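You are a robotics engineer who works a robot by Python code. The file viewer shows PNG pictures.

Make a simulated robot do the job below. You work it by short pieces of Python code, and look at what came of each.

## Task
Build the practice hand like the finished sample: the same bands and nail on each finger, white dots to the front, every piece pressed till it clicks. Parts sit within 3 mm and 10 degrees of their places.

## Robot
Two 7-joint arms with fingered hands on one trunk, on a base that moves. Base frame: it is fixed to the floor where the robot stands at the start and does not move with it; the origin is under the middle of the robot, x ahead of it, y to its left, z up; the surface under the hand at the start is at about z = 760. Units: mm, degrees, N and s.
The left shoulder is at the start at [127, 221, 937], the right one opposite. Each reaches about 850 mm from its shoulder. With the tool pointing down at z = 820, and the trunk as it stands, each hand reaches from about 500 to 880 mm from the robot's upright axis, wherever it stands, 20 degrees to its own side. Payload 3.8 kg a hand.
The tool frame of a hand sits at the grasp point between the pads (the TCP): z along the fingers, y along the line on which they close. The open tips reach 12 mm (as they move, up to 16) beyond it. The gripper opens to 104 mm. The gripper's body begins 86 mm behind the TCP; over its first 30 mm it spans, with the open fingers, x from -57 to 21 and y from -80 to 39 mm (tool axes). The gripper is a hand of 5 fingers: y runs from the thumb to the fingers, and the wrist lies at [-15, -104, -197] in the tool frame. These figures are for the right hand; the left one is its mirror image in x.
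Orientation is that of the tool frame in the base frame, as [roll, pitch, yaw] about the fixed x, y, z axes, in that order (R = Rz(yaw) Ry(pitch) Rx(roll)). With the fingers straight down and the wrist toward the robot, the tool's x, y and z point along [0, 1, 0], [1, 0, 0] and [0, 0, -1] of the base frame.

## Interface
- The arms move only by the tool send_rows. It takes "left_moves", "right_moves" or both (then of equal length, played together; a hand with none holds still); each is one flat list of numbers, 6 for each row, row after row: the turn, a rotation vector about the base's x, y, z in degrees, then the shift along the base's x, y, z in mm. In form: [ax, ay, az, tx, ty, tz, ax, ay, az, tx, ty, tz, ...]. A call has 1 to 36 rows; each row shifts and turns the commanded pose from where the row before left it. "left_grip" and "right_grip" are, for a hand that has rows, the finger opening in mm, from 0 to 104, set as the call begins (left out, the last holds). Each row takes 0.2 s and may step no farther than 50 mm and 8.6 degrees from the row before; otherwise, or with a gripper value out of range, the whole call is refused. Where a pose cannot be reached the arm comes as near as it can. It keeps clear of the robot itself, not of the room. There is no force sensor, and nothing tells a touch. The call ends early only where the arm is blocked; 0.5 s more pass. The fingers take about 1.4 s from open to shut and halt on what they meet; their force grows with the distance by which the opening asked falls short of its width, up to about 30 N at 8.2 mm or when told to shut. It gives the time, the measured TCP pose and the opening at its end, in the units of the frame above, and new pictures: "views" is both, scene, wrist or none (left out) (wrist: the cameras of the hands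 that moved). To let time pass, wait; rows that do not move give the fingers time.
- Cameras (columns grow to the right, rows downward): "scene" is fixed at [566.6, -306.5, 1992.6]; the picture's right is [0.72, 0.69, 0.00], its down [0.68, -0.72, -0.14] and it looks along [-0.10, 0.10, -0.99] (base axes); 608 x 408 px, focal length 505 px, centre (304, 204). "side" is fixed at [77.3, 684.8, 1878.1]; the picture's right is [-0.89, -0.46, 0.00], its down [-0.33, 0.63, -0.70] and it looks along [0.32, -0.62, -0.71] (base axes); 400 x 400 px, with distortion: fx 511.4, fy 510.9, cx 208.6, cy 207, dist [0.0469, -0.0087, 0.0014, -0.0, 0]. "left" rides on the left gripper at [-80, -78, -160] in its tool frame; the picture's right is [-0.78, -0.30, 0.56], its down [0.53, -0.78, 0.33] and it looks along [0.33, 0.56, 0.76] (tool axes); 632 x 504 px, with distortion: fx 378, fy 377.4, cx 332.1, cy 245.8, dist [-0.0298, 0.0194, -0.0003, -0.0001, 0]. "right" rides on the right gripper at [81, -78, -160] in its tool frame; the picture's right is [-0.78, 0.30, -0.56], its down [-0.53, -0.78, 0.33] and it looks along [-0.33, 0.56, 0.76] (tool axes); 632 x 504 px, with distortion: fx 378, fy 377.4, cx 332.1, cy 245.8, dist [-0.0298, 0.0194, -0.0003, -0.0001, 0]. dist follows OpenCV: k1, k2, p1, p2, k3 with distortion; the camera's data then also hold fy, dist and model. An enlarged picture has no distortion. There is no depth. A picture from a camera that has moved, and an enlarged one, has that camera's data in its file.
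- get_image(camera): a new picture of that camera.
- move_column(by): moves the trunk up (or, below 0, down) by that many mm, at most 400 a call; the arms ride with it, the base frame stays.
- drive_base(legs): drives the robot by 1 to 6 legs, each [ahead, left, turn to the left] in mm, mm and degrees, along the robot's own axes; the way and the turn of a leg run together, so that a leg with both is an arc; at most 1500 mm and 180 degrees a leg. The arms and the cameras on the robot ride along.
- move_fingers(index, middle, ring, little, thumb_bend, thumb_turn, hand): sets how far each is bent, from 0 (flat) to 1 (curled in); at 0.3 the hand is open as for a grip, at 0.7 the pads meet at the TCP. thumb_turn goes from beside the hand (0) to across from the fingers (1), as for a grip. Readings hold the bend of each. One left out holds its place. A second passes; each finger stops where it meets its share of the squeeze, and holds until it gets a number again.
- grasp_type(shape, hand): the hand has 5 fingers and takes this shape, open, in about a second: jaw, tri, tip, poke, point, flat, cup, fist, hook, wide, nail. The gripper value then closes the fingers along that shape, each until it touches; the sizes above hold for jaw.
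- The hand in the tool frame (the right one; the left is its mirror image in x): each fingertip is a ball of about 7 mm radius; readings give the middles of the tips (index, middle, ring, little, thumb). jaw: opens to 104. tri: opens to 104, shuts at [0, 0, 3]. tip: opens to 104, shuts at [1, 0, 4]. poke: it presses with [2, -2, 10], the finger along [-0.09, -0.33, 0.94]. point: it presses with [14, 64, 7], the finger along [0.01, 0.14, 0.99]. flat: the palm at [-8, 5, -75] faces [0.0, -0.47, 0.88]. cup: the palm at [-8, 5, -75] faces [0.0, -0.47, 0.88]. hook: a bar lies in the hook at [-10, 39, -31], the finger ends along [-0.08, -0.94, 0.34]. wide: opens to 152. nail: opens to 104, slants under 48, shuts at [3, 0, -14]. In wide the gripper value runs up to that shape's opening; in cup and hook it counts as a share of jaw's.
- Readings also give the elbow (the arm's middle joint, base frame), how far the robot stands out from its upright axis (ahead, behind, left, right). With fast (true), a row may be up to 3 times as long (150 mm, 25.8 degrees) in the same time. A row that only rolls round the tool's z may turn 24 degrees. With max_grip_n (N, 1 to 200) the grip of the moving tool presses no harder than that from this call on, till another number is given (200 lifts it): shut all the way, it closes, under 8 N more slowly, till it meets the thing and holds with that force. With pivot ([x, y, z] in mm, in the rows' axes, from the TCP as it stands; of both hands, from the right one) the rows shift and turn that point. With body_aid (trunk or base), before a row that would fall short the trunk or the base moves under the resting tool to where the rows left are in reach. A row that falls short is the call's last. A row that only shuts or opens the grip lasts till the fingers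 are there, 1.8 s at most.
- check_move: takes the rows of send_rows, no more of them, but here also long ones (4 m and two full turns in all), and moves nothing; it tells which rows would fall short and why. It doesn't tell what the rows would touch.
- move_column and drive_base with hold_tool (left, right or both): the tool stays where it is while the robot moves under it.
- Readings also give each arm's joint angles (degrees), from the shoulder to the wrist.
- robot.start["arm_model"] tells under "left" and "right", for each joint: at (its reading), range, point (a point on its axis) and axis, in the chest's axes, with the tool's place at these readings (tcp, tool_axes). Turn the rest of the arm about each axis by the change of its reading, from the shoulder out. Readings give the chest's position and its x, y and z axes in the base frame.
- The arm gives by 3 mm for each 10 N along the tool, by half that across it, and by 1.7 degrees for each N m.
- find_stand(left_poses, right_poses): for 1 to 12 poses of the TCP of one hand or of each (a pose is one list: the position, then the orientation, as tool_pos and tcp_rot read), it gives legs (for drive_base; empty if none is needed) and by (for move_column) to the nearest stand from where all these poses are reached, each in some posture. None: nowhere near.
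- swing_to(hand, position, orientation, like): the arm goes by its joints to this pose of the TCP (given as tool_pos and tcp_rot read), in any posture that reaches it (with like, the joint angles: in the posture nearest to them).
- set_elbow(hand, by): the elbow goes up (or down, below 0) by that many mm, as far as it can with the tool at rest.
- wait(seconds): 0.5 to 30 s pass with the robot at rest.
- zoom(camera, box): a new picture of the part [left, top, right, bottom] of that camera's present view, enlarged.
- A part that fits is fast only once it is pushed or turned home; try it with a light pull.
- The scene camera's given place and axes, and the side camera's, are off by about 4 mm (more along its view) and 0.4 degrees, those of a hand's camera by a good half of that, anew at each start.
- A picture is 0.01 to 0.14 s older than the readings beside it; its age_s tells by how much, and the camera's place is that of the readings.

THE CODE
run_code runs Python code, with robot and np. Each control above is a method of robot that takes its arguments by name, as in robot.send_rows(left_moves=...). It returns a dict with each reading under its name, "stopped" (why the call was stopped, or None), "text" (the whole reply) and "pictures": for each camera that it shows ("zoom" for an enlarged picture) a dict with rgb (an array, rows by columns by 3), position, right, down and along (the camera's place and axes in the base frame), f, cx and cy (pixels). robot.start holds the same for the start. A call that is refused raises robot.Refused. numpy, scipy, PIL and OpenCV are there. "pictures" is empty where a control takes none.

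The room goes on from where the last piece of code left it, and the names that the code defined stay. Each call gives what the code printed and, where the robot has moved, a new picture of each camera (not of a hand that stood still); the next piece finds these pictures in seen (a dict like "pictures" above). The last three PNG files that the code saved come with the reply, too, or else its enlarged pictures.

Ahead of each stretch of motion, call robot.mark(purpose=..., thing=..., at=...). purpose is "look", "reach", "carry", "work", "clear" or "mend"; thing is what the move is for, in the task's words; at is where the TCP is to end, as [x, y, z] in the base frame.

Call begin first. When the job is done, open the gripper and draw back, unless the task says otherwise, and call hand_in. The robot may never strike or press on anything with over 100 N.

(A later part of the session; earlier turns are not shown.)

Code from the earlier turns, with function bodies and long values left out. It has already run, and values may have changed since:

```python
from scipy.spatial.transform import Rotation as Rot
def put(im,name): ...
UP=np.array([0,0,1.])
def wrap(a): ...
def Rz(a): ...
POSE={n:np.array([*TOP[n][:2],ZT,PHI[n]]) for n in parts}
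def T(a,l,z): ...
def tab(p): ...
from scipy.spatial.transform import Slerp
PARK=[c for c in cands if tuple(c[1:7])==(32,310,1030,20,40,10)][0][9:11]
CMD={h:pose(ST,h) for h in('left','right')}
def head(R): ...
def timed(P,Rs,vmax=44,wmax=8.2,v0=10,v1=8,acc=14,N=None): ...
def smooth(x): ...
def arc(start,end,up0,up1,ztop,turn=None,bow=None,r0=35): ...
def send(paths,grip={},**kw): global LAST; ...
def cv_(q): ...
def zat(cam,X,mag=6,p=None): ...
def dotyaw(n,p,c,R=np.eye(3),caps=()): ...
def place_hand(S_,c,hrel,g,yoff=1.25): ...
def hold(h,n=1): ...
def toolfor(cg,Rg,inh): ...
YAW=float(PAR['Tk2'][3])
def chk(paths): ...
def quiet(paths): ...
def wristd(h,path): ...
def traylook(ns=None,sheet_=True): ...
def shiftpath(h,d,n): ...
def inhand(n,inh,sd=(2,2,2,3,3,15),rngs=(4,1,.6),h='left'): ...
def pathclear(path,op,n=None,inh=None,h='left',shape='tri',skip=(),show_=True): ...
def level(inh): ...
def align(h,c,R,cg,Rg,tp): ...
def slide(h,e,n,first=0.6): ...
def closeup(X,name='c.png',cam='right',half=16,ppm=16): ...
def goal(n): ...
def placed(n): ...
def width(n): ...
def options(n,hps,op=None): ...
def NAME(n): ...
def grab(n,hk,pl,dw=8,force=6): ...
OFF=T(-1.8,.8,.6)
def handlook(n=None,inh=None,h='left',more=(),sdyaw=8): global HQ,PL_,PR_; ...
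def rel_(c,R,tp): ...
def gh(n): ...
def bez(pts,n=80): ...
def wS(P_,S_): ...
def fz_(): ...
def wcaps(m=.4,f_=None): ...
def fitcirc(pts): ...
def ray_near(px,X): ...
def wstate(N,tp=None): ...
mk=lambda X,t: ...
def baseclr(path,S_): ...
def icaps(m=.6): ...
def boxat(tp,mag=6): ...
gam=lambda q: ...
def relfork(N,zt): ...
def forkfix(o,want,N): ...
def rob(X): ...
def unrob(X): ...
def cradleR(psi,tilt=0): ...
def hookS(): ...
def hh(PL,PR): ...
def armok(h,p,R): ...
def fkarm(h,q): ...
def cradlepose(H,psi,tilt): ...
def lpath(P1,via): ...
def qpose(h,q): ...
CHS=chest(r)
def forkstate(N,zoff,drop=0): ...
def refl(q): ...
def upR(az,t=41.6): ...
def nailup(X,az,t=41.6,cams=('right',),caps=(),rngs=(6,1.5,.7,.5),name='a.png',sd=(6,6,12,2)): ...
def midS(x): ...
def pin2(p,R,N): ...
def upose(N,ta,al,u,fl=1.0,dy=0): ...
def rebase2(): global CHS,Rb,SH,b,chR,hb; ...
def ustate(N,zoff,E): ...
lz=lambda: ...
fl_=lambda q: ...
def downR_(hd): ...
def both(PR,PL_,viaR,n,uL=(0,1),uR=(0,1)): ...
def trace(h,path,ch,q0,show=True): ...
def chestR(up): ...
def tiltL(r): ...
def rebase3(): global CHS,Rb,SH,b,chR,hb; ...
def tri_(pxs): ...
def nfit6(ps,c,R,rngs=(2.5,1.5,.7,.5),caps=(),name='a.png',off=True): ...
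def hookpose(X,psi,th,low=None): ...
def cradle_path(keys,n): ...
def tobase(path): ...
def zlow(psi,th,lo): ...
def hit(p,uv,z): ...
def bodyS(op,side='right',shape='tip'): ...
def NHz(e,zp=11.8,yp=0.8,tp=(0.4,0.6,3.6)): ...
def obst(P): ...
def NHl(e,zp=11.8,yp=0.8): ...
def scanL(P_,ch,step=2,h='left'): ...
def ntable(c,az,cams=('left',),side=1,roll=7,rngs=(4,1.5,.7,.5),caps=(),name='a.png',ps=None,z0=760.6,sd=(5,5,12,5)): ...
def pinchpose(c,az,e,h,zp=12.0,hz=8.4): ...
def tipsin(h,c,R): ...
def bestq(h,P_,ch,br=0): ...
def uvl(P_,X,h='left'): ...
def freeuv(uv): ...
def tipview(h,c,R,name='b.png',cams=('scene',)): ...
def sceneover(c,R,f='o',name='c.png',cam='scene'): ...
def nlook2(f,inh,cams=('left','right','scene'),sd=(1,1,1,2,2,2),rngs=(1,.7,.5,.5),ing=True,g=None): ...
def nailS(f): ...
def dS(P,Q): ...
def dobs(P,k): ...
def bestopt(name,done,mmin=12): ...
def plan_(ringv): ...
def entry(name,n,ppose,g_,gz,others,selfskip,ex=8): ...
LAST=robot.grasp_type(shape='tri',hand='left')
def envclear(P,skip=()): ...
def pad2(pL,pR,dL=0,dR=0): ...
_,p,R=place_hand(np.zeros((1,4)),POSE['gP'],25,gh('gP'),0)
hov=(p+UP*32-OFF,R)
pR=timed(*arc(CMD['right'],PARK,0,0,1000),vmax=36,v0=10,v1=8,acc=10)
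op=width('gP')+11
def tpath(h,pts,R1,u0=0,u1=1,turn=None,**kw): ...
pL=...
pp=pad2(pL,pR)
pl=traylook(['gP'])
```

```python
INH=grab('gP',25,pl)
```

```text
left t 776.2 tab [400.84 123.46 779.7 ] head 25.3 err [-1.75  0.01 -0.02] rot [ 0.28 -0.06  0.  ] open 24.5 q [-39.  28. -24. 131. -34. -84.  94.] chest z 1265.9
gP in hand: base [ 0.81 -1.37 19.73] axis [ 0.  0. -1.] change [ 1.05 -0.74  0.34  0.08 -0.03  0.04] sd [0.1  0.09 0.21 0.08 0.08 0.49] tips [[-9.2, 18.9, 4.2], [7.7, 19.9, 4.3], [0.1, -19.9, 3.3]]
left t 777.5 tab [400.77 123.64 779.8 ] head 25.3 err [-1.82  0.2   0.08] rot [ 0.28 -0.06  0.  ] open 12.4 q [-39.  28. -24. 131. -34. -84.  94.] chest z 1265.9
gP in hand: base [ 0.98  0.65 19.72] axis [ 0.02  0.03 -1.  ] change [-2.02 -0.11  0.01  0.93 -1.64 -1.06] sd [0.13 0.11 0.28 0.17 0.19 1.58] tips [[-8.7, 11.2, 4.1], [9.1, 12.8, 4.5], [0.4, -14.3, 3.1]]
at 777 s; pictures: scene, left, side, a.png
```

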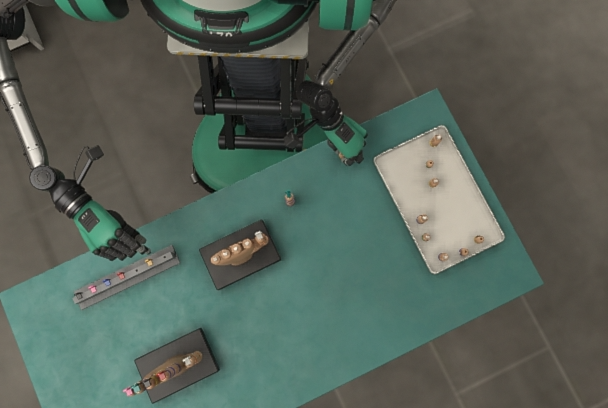

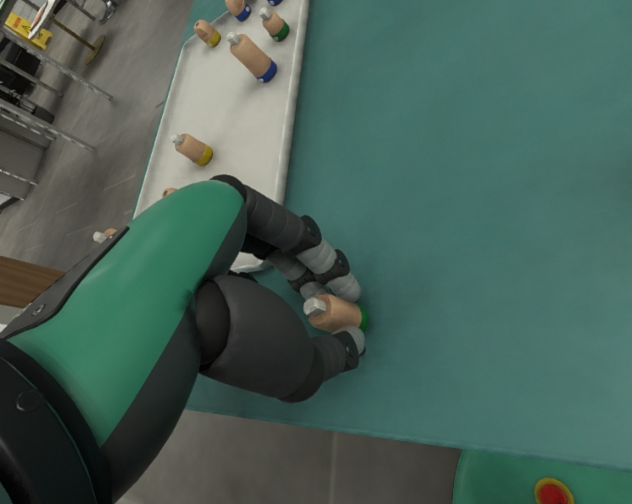

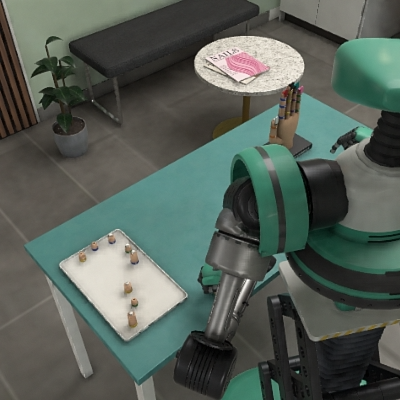

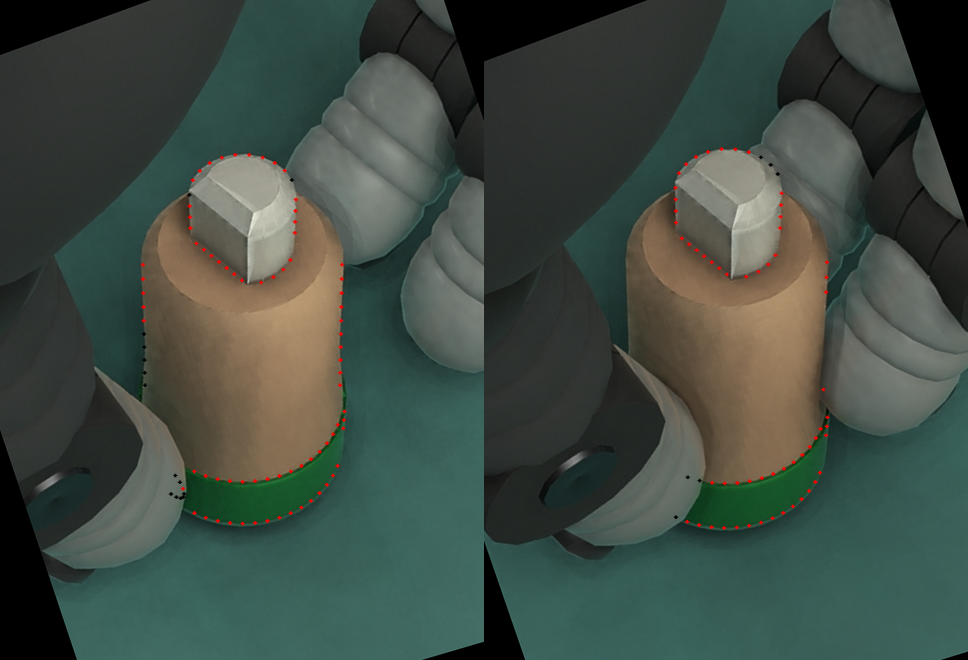

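```python
def plan_carry(n,inh,via,g=None,hov=12.5,up0=14,up1=30,turn=None,u0=.05,u1=.85,lift=6,vmax=38,skip=(),yaw=None):
    g=goal(n) if g is None else g; hv=toolfor(g+UP*hov,Rz(YAW if yaw is None else yaw),level(inh)); hv=(hv[0]-OFF,hv[1]); s=CMD['left']
    t=wrap(head(hv[1])-head(s[1])); t=t if turn is None else t+360*round((turn-t)/360)
    CMD['left']=(s[0]+UP*lift,s[1])
    try:
        p0=CMD['left'][0]; path=tpath('left',[p0+UP*up0]*2+list(via)+[hv[0]+UP*up1]*3+[hv[0]],hv[1],u0,u1,turn=t,vmax=vmax,v0=8,v1=6,acc=9)
        cl=pathclear(path,width(n),n,inh,skip=skip); a=CMD['left']
    finally: CMD['left']=s
    d=wristd('left',path); tx=quiet(dict(left=[a]+path)); print('rows',len(path),'turn',round(t),'head',round(head(hv[1])),'wrist',d.min().round(),d.max().round(),tx.split('\n')[0][:200])
    return dict(path=path,ok=tx.startswith('every row') and cl>2.4,lift=lift,at=hv[0]-UP*hov,n=n,inh=inh)
def do_carry(P_,what=None,look_=True):
    assert P_['ok']; n,inh=P_['n'],P_['inh']; robot.mark(purpose='carry',thing=what or NAME(n),at=[float(x) for x in P_['at']])
    if P_['lift']:
        send(dict(left=shiftpath('left',UP*P_['lift'],2))); i2,im=inhand(n,inh,sd=(1,1,2,2,2,1)); put(im,'c.png')
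        assert abs(i2[0][2]-inh[0][2])<1.5 and np.linalg.norm(i2[0]-inh[0])<2, 'slipped'
    send(dict(left=P_['path']))
    if look_: return handlook(n,inh)
OFF=T(-1.8,0,.3)
PC=plan_carry('gP',INH,[T(560,150,810),T(640,20,880),T(620,-150,1010)])
print([tab(p).round().tolist() for p,R in PC['path']])
```

```text
hand clearance 15.1 to palm at row 17 of 18; piece 5.4 to palm at row 17
rows 18 turn -26 head -1 wrist 299.0 478.0 every row is in reach
[[409.0, 124.0, 795.0], [429.0, 122.0, 801.0], [455.0, 114.0, 811.0], [485.0, 98.0, 824.0], [511.0, 77.0, 840.0], [532.0, 52.0, 856.0], [548.0, 24.0, 873.0], [560.0, -7.0, 891.0], [567.0, -39.0, 907.0], [569.0, -72.0, 923.0], [568.0, -106.0, 937.0], [562.0, -140.0, 950.0], [553.0, -174.0, 961.0], [541.0, -204.0, 968.0], [529.0, -227.0, 970.0], [517.0, -244.0, 966.0], [515.0, -247.0, 952.0], [515.0, -247.0, 943.0]]
at 777 s; pictures: scene, side
```

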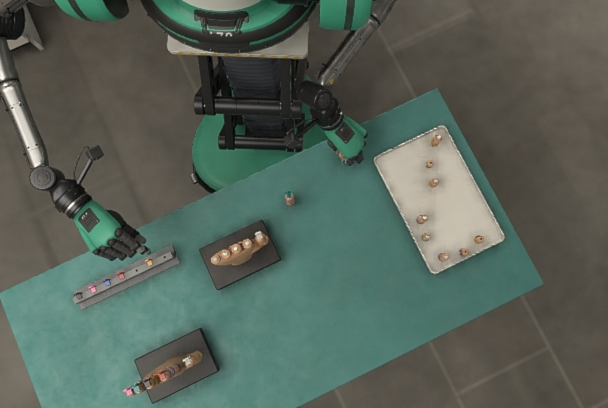

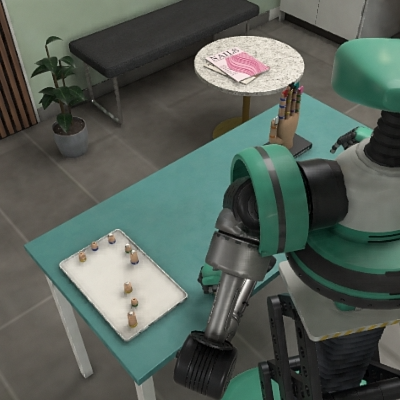

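```python
c,R,tp=do_carry(PC)
```

```text
left t 778.4 tab [401.52 123.07 785.6 ] head 25.3 err [-1.07 -0.37 -0.12] rot [ 0.28 -0.06  0.  ] open 12.0 q [-39.  28. -24. 132. -34. -85.  94.] chest z 1266.3
gP in hand: base [ 1.    0.48 20.04] axis [ 0.02  0.04 -1.  ] change [ 0.16 -0.03 -0.32  0.15 -0.7  -0.27] sd [0.27 0.23 0.61 0.28 0.25 0.93] tips [[-8.7, 11.2, 4.1], [9.1, 12.8, 4.5], [0.4, -14.3, 3.1]]
left t 782.4 tab [ 512.93 -248.43  942.8 ] head -0.5 err [-1.77 -1.47 -0.28] rot [-0.3  -0.3   0.03] open 12.3 q [  39.   -1.  -54.   91.   -8. -106.   75.] chest z 1265.7
Vleft[ 290.3 -458.3 1104.2] [ 0.58 -0.12  0.11  0.01  0.03 -0.01]
Vright[ 107.7 -420.7 1028.9] [ 0.46 -0.65  0.4   0.03 -0.01 -0.05]
gP off goal (a,l,z) [-0.43 -0.63 13.57] turn about a,l,z [-0.42  1.55 -3.35] sd [0.08 0.04 0.05 0.14 0.19 0.53] vs in-hand [ 0.29 -0.   -0.15 -0.97 -0.11 -3.22] | true-cmd [-2.   -0.48  1.49]
at 782 s; pictures: scene, left, side, c.png, a.png, b.png
```

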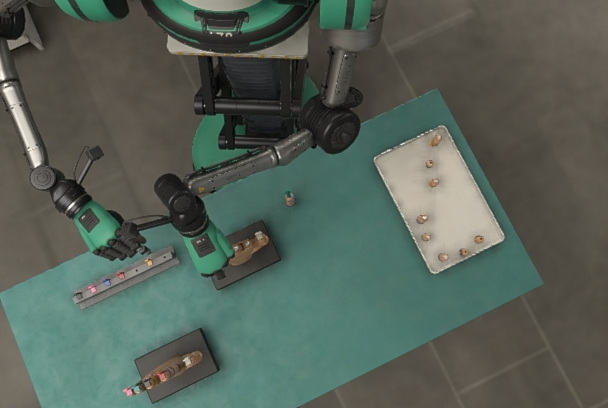

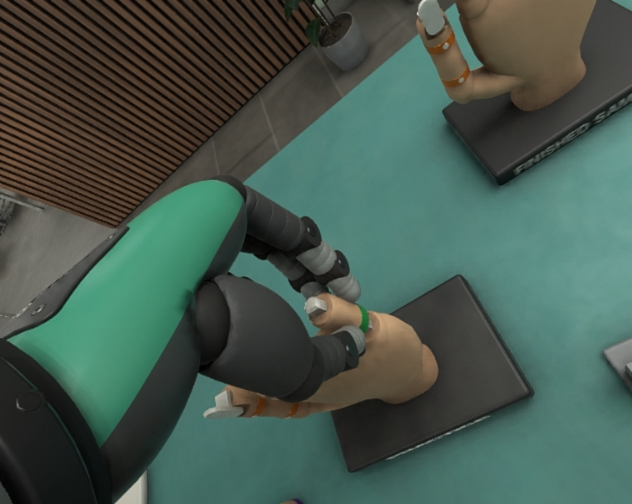

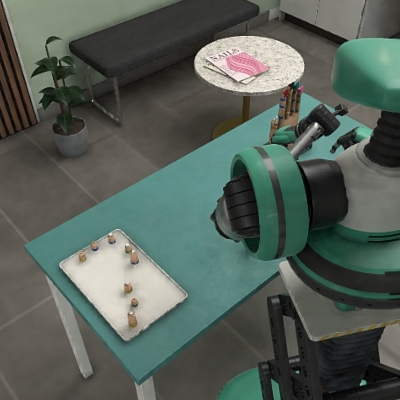

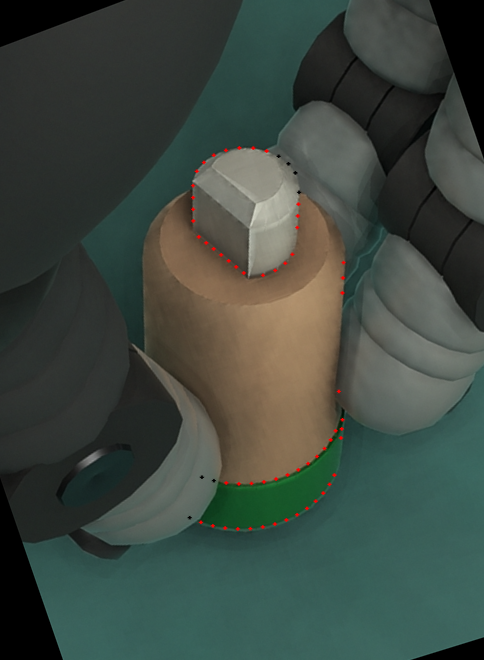

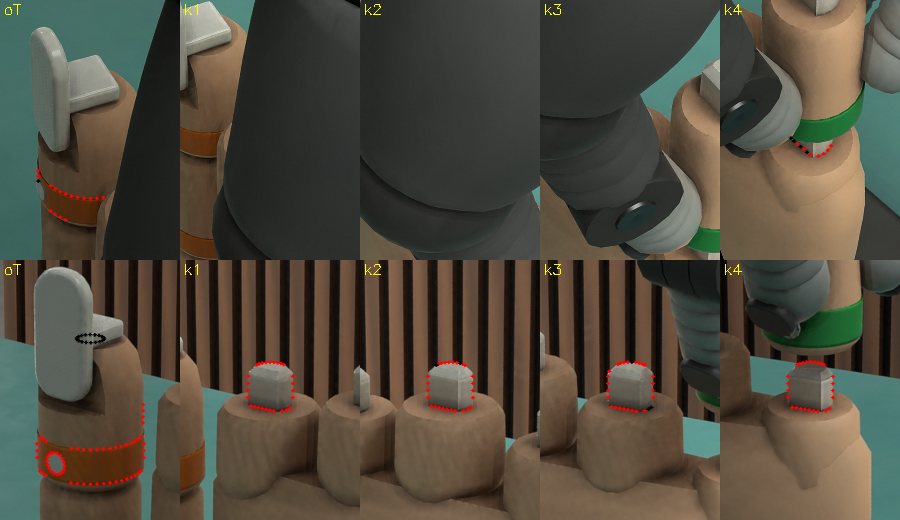

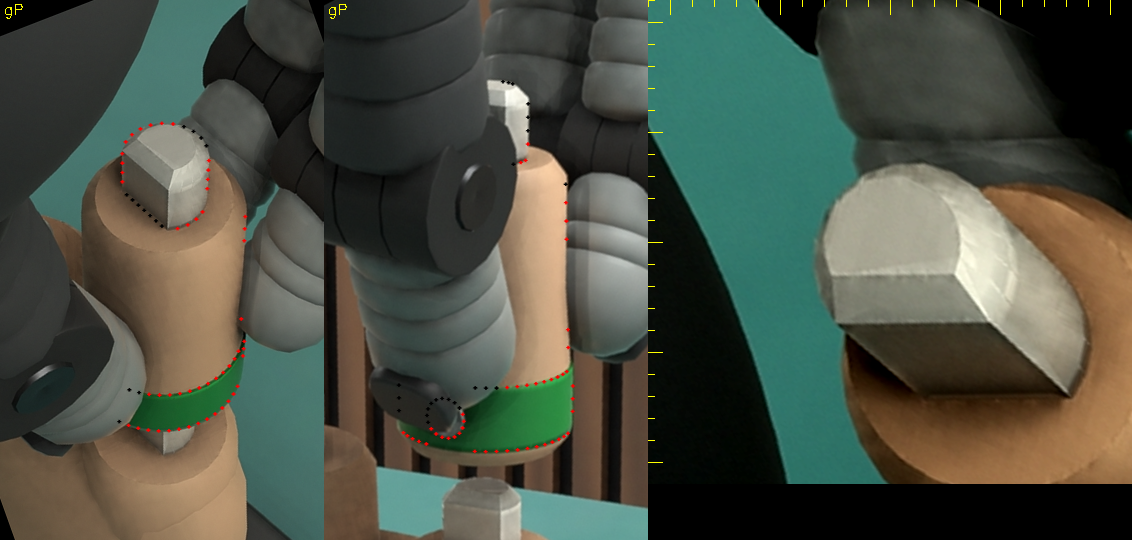

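```python
def lower(n,c,R,tp,gap=4.8,rows=5,first=.4,yaw=None):
    inh=rel_(c,R,tp); g=goal(n); robot.mark(purpose='work',thing=NAME(n)+' (press till it clicks)',at=[float(x) for x in tp[0]+g-c])
    e=align('left',c,R,g+UP*gap,Rz(YAW if yaw is None else yaw),tp); send(dict(left=slide('left',e,rows,first)))
    c,R,tp=handlook(n,inh,sdyaw=2); closeup(g+UP*3); return c,R,tp
c,R,tp=lower('gP',c,R,tp)
```

```text
left t 783.7 tab [ 512.36 -247.79  936.9 ] head 2.6 err [-2.27 -1.28  2.61] rot [-0.19  0.15 -0.23] open 12.0 q [  40.   -1.  -57.   89.   -8. -107.   80.] chest z 1264.2
Vleft[ 290.2 -465.  1093.8] [ 0.07  1.11 -0.51 -0.06  0.   -0.01]
Vright[ 107.4 -420.7 1029. ] [ 0.5  -0.6   0.29  0.03  0.   -0.05]
gP off goal (a,l,z) [ 0.06 -0.05  6.51] turn about a,l,z [ 0.84 -1.54  2.5 ] sd [0.09 0.05 0.06 0.14 0.2  0.55] vs in-hand [-0.61  0.07  0.66 -0.83  1.87  2.46] | true-cmd [-2.36 -0.48  2.53]
at 784 s; pictures: scene, left, side, a.png, b.png, c.png
```

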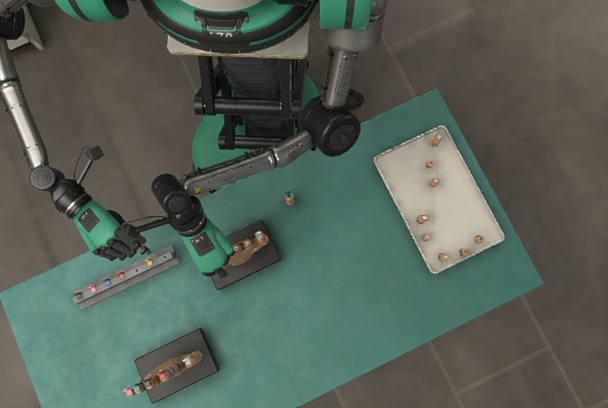

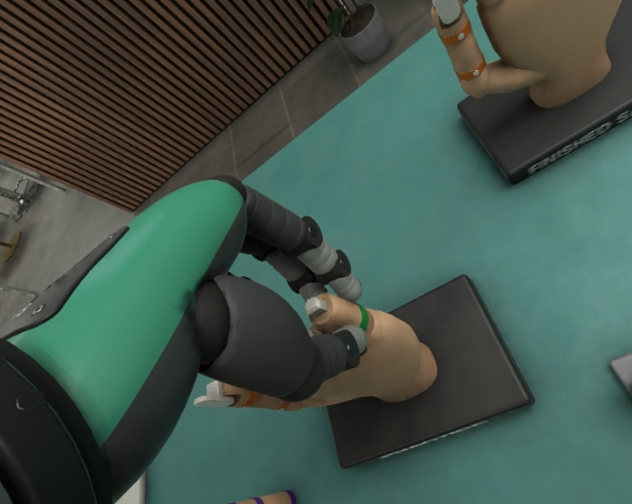

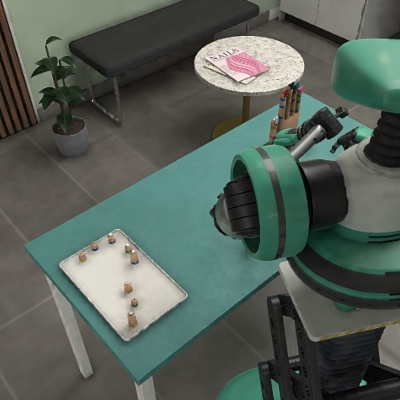

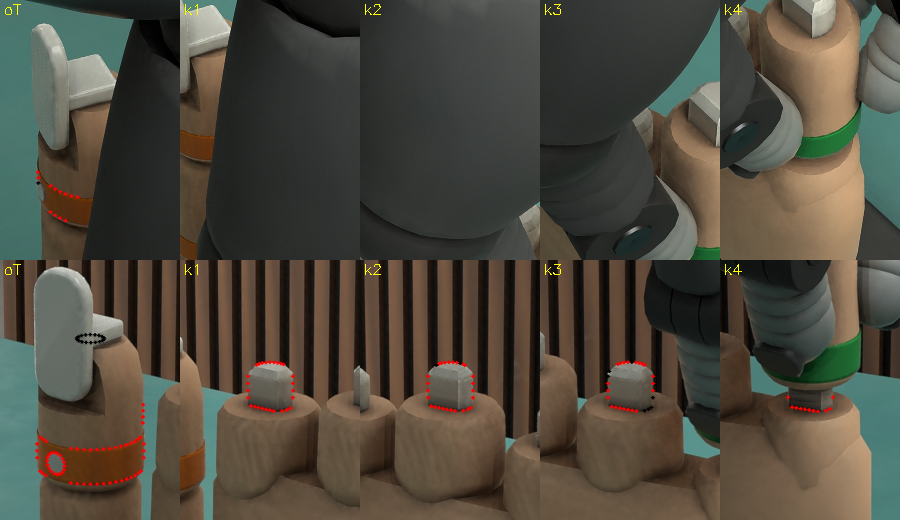

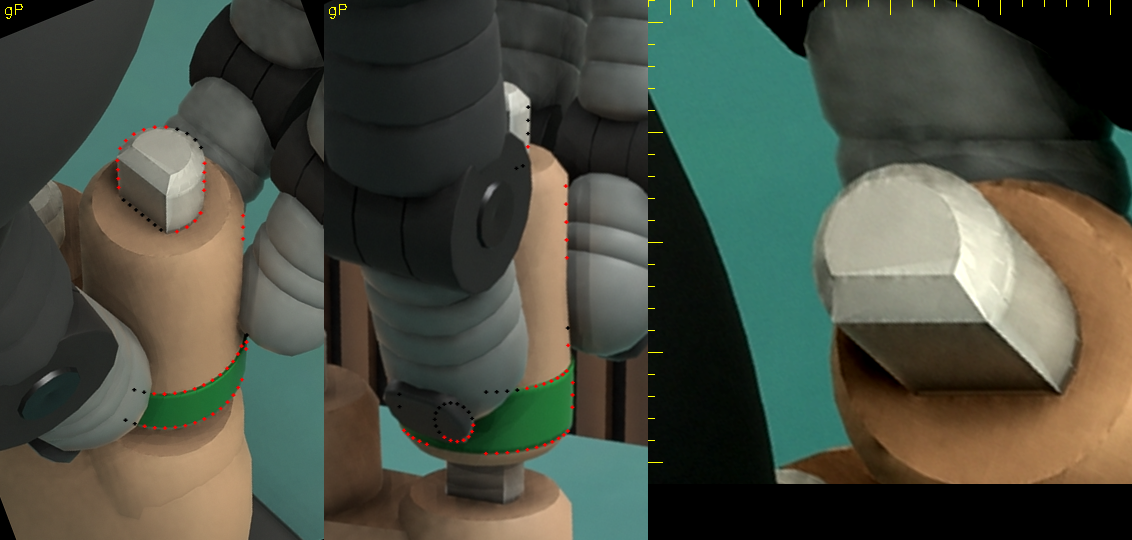

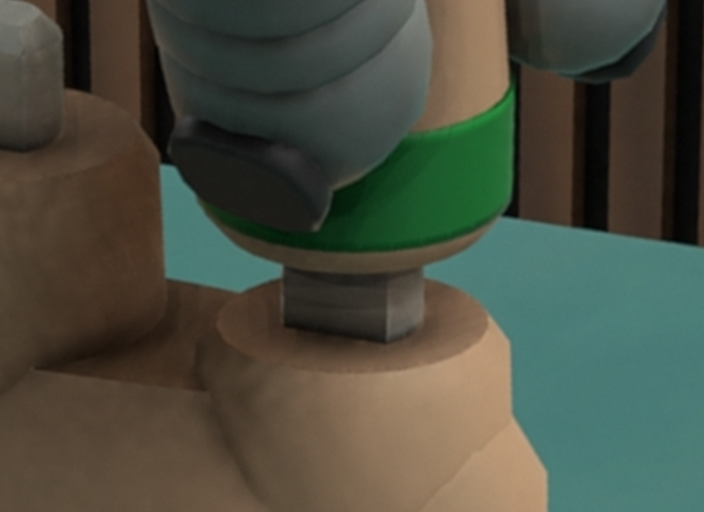

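```python
c,R,tp=lower('gP',c,R,tp,gap=4.6,rows=3,first=.5)
```

```text
left t 784.6 tab [ 513.02 -246.69  935.  ] head 0.5 err [-2.05 -0.56  2.58] rot [-0.09  0.1   0.17] open 11.9 q [  40.    0.  -56.   90.   -6. -106.   78.] chest z 1264.2
Vleft[ 292.  -458.9 1097.6] [ 1.11 -0.33  0.37  0.02  0.05 -0.02]
Vright[ 107.3 -420.5 1029.1] [ 0.41 -0.49  0.29  0.02  0.01 -0.03]
gP off goal (a,l,z) [-0.17 -0.43  6.05] turn about a,l,z [-1.42  0.76  1.26] sd [0.09 0.05 0.06 0.15 0.2  0.6 ] vs in-hand [ 0.08  0.04 -0.55  1.55 -0.88  1.07] | true-cmd [-2.5  -0.86  4.53]
at 785 s; pictures: scene, side, a.png, b.png, c.png
```

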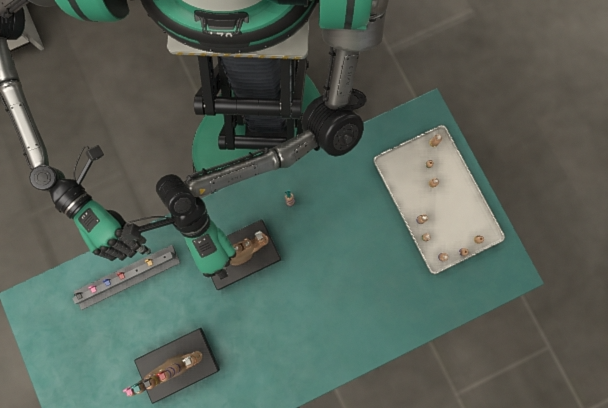

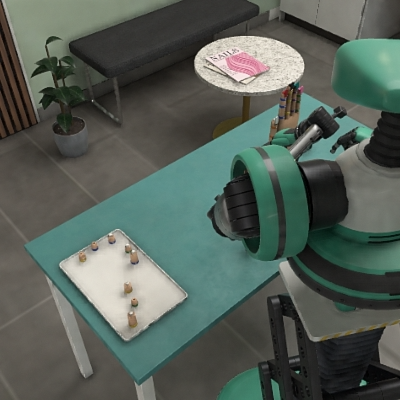

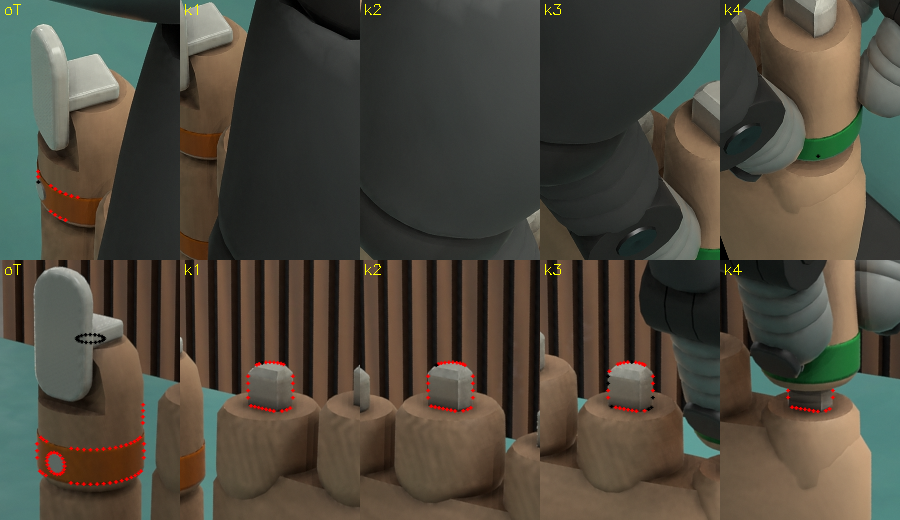

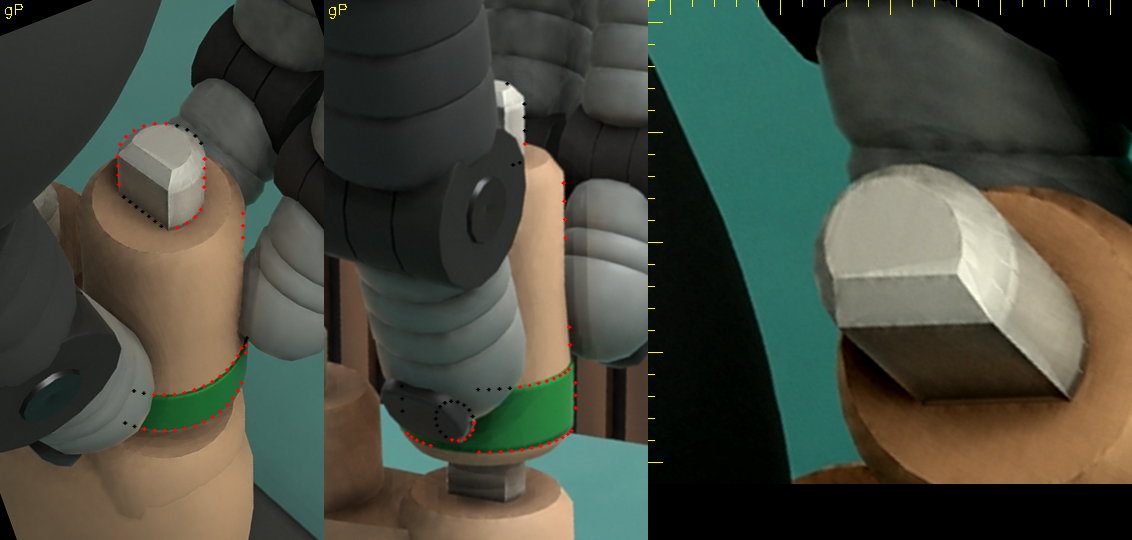

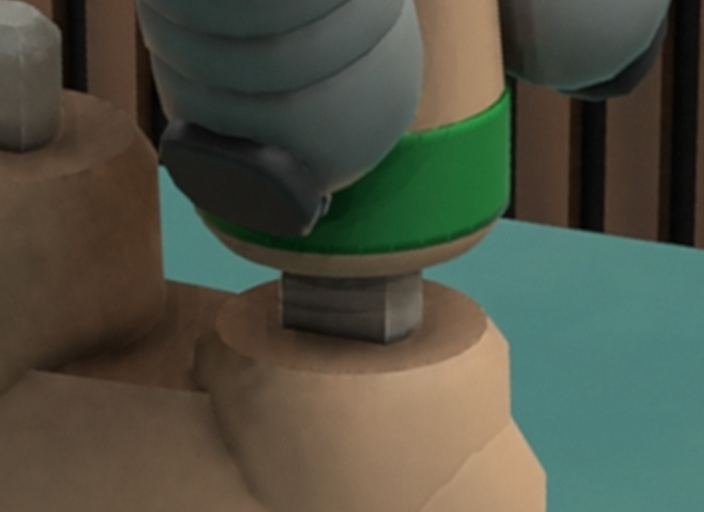

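```python
def push(n,c,R,tp,dz,d=(0,0),force=18,rows=None,grip=2):
    inh=rel_(c,R,tp); rows=rows or max(2,int(np.ceil(dz/2)))
    send(dict(left=shiftpath('left',T(d[0],d[1],-dz),rows)),dict(left=grip),max_grip_n=force); print(LAST['left_fingertips'])
    c,R,tp=handlook(n,inh,sdyaw=1); closeup(goal(n)+UP*3); return c,R,tp
c,R,tp=push('gP',c,R,tp,6,(0,.2))
```

```text
left t 785.5 tab [ 513.64 -247.2   931.4 ] head 0.4 err [-1.42 -1.28  4.98] rot [-0.29 -0.11  0.07] open 10.9 q [  40.    1.  -56.   90.   -5. -105.   79.] chest z 1265.0
[[-9.0, 9.9, 3.9], [9.9, 11.6, 2.8], [24.7, -5.4, -64.8], [36.9, -5.5, -70.9], [-0.8, -12.4, 2.5]]
Vleft[ 291.3 -459.1 1093.3] [ 0.18  0.18 -0.1  -0.01  0.01 -0.  ]
Vright[ 106.9 -420.2 1029.2] [ 0.45 -0.46  0.19  0.02  0.   -0.03]
gP off goal (a,l,z) [-0.25 -0.17  4.71] turn about a,l,z [-1.36  0.59  1.62] sd [0.1  0.05 0.07 0.14 0.21 0.64] vs in-hand [ 0.09 -0.28  2.04 -0.15 -0.07  0.52] | true-cmd [-2.58 -1.09  7.14]
at 786 s; pictures: scene, side, a.png, b.png, c.png
```

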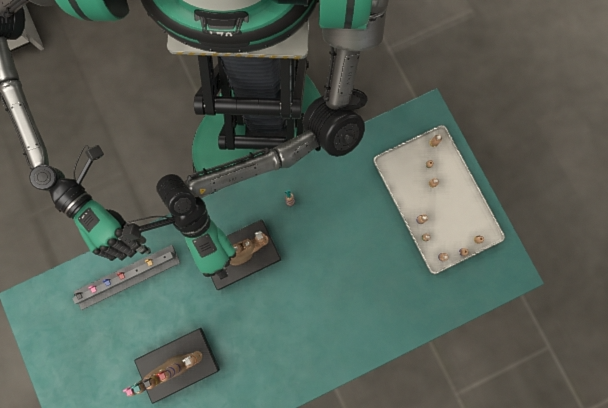

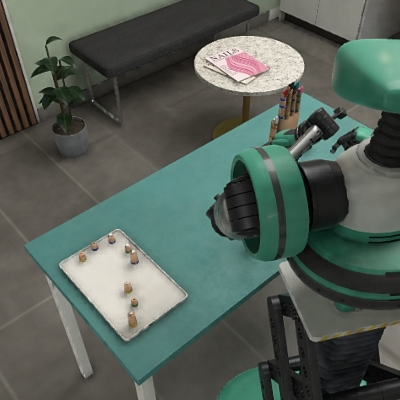

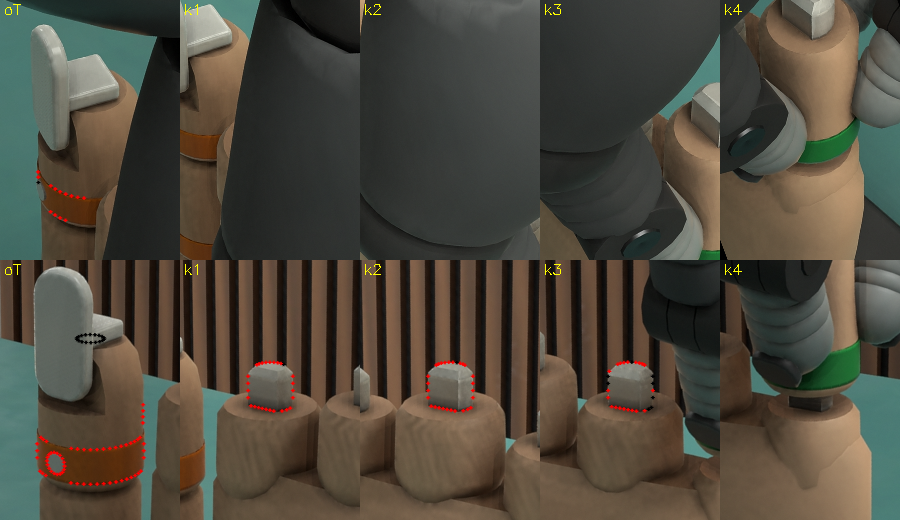

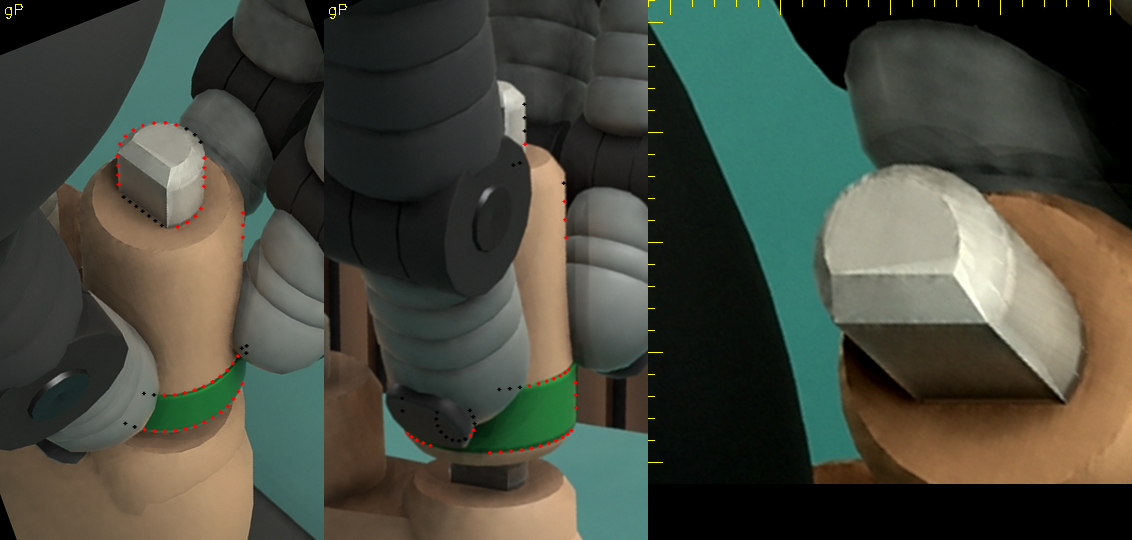

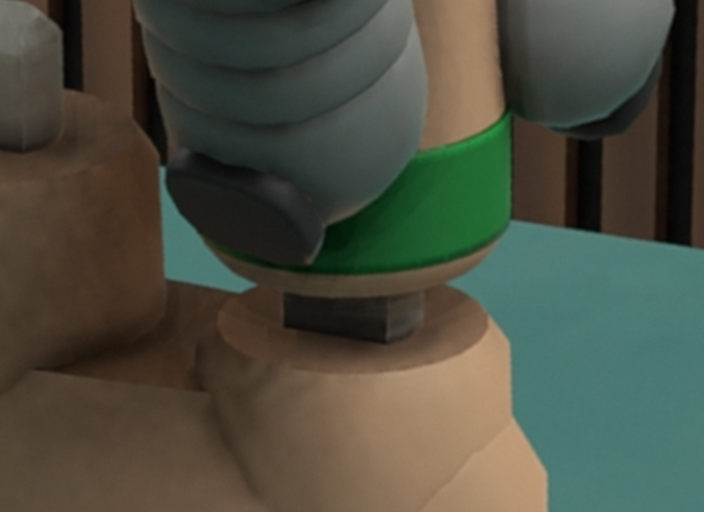

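```python
c,R,tp=push('gP',c,R,tp,8.5,(0,-.2),force=20)
```

```text
left t 786.8 tab [ 512.18 -247.86  926.9 ] head 0.4 err [-2.89 -1.73  8.98] rot [-0.39 -0.31  0.07] open 10.9 q [  40.    1.  -57.   90.   -6. -104.   79.] chest z 1265.0
[[-10.0, 8.8, 3.1], [8.9, 11.5, 2.3], [24.7, -5.4, -64.8], [36.9, -5.5, -70.9], [-0.8, -12.4, 2.5]]
Vleft[ 291.3 -458.2 1088.2] [ 0.13  0.16 -0.06 -0.01  0.01 -0.  ]
Vright[ 108.3 -420.3 1029.4] [ 0.36  0.35 -0.86 -0.   -0.07  0.02]
gP off goal (a,l,z) [ 0.05  0.1  -0.3 ] turn about a,l,z [-0.54  0.08  2.66] sd [0.11 0.06 0.08 0.15 0.24 0.72] vs in-hand [-0.55 -0.15  0.43 -1.08  0.5   0.97] | true-cmd [-2.83 -0.69 10.21]
at 787 s; pictures: scene, left, side, a.png, b.png, c.png
```

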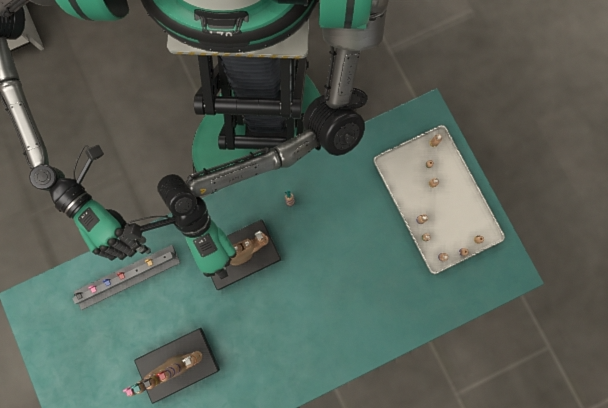

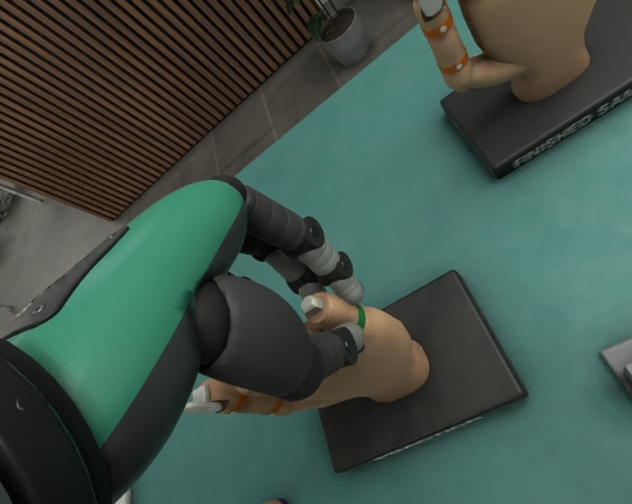

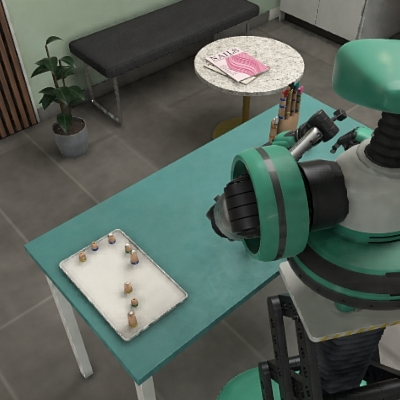

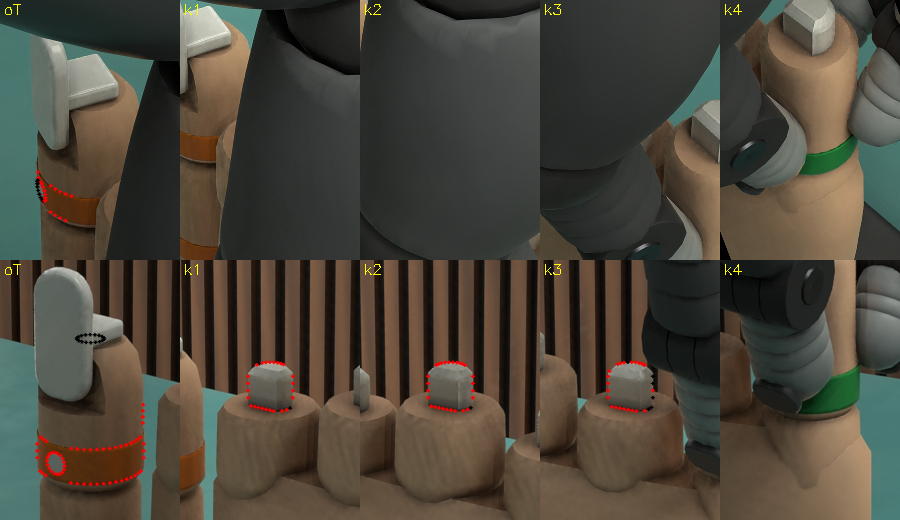

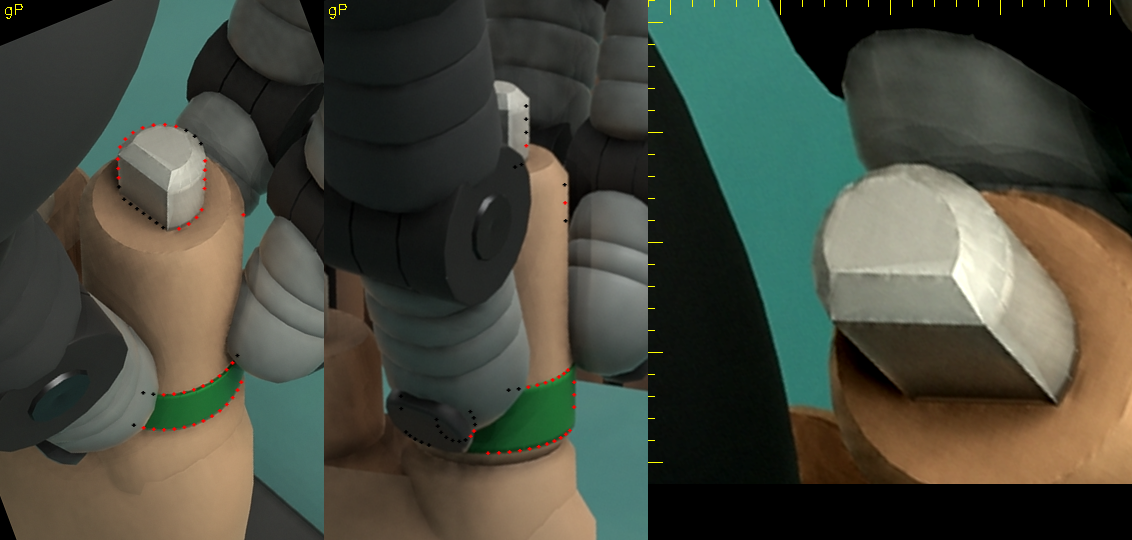

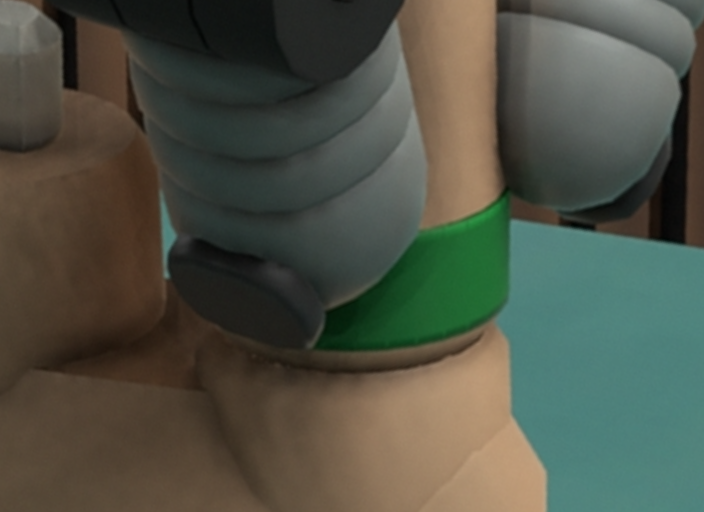

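```python
def finish(n,c,R,tp,pull=1.2,neutral=1.3,ex=7):
    inh=rel_(c,R,tp); dz=(tp[0]-CMD['left'][0])[2]-neutral+pull
    send(dict(left=shiftpath('left',UP*dz,3)),dict(left=max(2,width(n)-8)),max_grip_n=8)
    c,R,tp=handlook(n,(inh[0]+[0,0,1],inh[1]),sdyaw=1); closeup(goal(n)+UP*3); off=(c-goal(n))[2]
    if off>.7: print('NOT SEATED'); return c,R,tp
    robot.mark(purpose='clear',thing=NAME(n),at=[float(x) for x in CMD['left'][0]+UP*40])
    send(dict(left=hold('left')),dict(left=width(n)+ex)); placed(n); return c,R,tp
c,R,tp=finish('gP',c,R,tp)
options('yP',range(-130,-75,10)); options('bP',range(-10,31,10)); options('gM',range(-10,41,10))
```

```text
left t 787.9 tab [ 513.31 -247.75  928.9 ] head 0.3 err [-1.75 -1.63  0.86] rot [-0.19  0.1  -0.03] open 11.0 q [  40.    1.  -56.   90.   -5. -105.   79.] chest z 1264.4
Vright[ 108.1 -421.5 1030.1] [ 0.24  0.64  0.47 -0.04  0.03 -0.01]
Vleft[ 291.  -460.7 1089. ] [-0.48  0.2  -0.25 -0.01 -0.02  0.01]
gP off goal (a,l,z) [-0.46 -0.4  -0.05] turn about a,l,z [-0.35  0.77  1.21] sd [0.1  0.05 0.07 0.16 0.23 0.54] vs in-hand [ 0.48 -0.12 -0.37  0.29 -0.46 -1.36] | true-cmd [-2.78 -1.44  1.71]
left t 789.4 tab [ 513.1  -246.34  927.9 ] head 0.5 err [-1.96 -0.21 -0.14] rot [0.11 0.1  0.17] open 21.5 q [  40.    1.  -56.   90.   -5. -105.   79.] chest z 1264.5
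yP place -130 pick 26.0 clear pick 14.9 rim | place 15.8 gP | reach 15.0 51.0
yP place -120 pick 36.0 clear pick 15.5 rim | place 14.8 gP | reach 14.0 52.0
yP place -110 pick 46.0 clear pick 16.5 rim | place 14.6 gP | reach 14.0 48.0
yP place -100 pick 56.0 clear pick 17.8 rim | place 15.3 gP | reach 15.0 43.0
yP place -90 pick 66.0 clear pick 19.6 rim | place 17.0 gP | reach 16.0 39.0
yP place -80 pick 76.0 clear pick 20.1 rim | place 15.3 gP | reach 18.0 36.0
bP place -10 pick -26.0 clear pick 6.3 gM | place 11.6 palm | reach 38.0 32.0
bP place 0 pick -16.0 clear pick 8.3 gM | place 13.1 palm | reach 35.0 30.0
bP place 10 pick -6.0 clear pick 6.8 gM | place 13.1 palm | reach 33.0 25.0
bP place 20 pick 4.0 clear pick 6.0 gM | place 13.1 palm | reach 32.0 23.0
bP place 30 pick 14.0 clear pick 6.9 gM | place 11.5 white | reach 32.0 23.0
gM place -10 pick -26.0 clear pick -2.7 bP | place 27.1 palm | reach 47.0 24.0
gM place 0 pick -16.0 clear pick -3.9 bP | place 25.6 palm | reach 45.0 24.0
gM place 10 pick -6.0 clear pick -3.1 bP | place 24.3 palm | reach 43.0 24.0
gM place 20 pick 4.0 clear pick -0.4 bP | place 23.2 palm | reach 42.0 22.0
gM place 30 pick 14.0 clear pick 3.6 bP | place 22.4 palm | reach 42.0 19.0
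gM place 40 pick 24.0 clear pick 6.5 rim | place 21.8 palm | reach 43.0 15.0
at 789 s; pictures: scene, left, side, a.png, b.png, c.png
```

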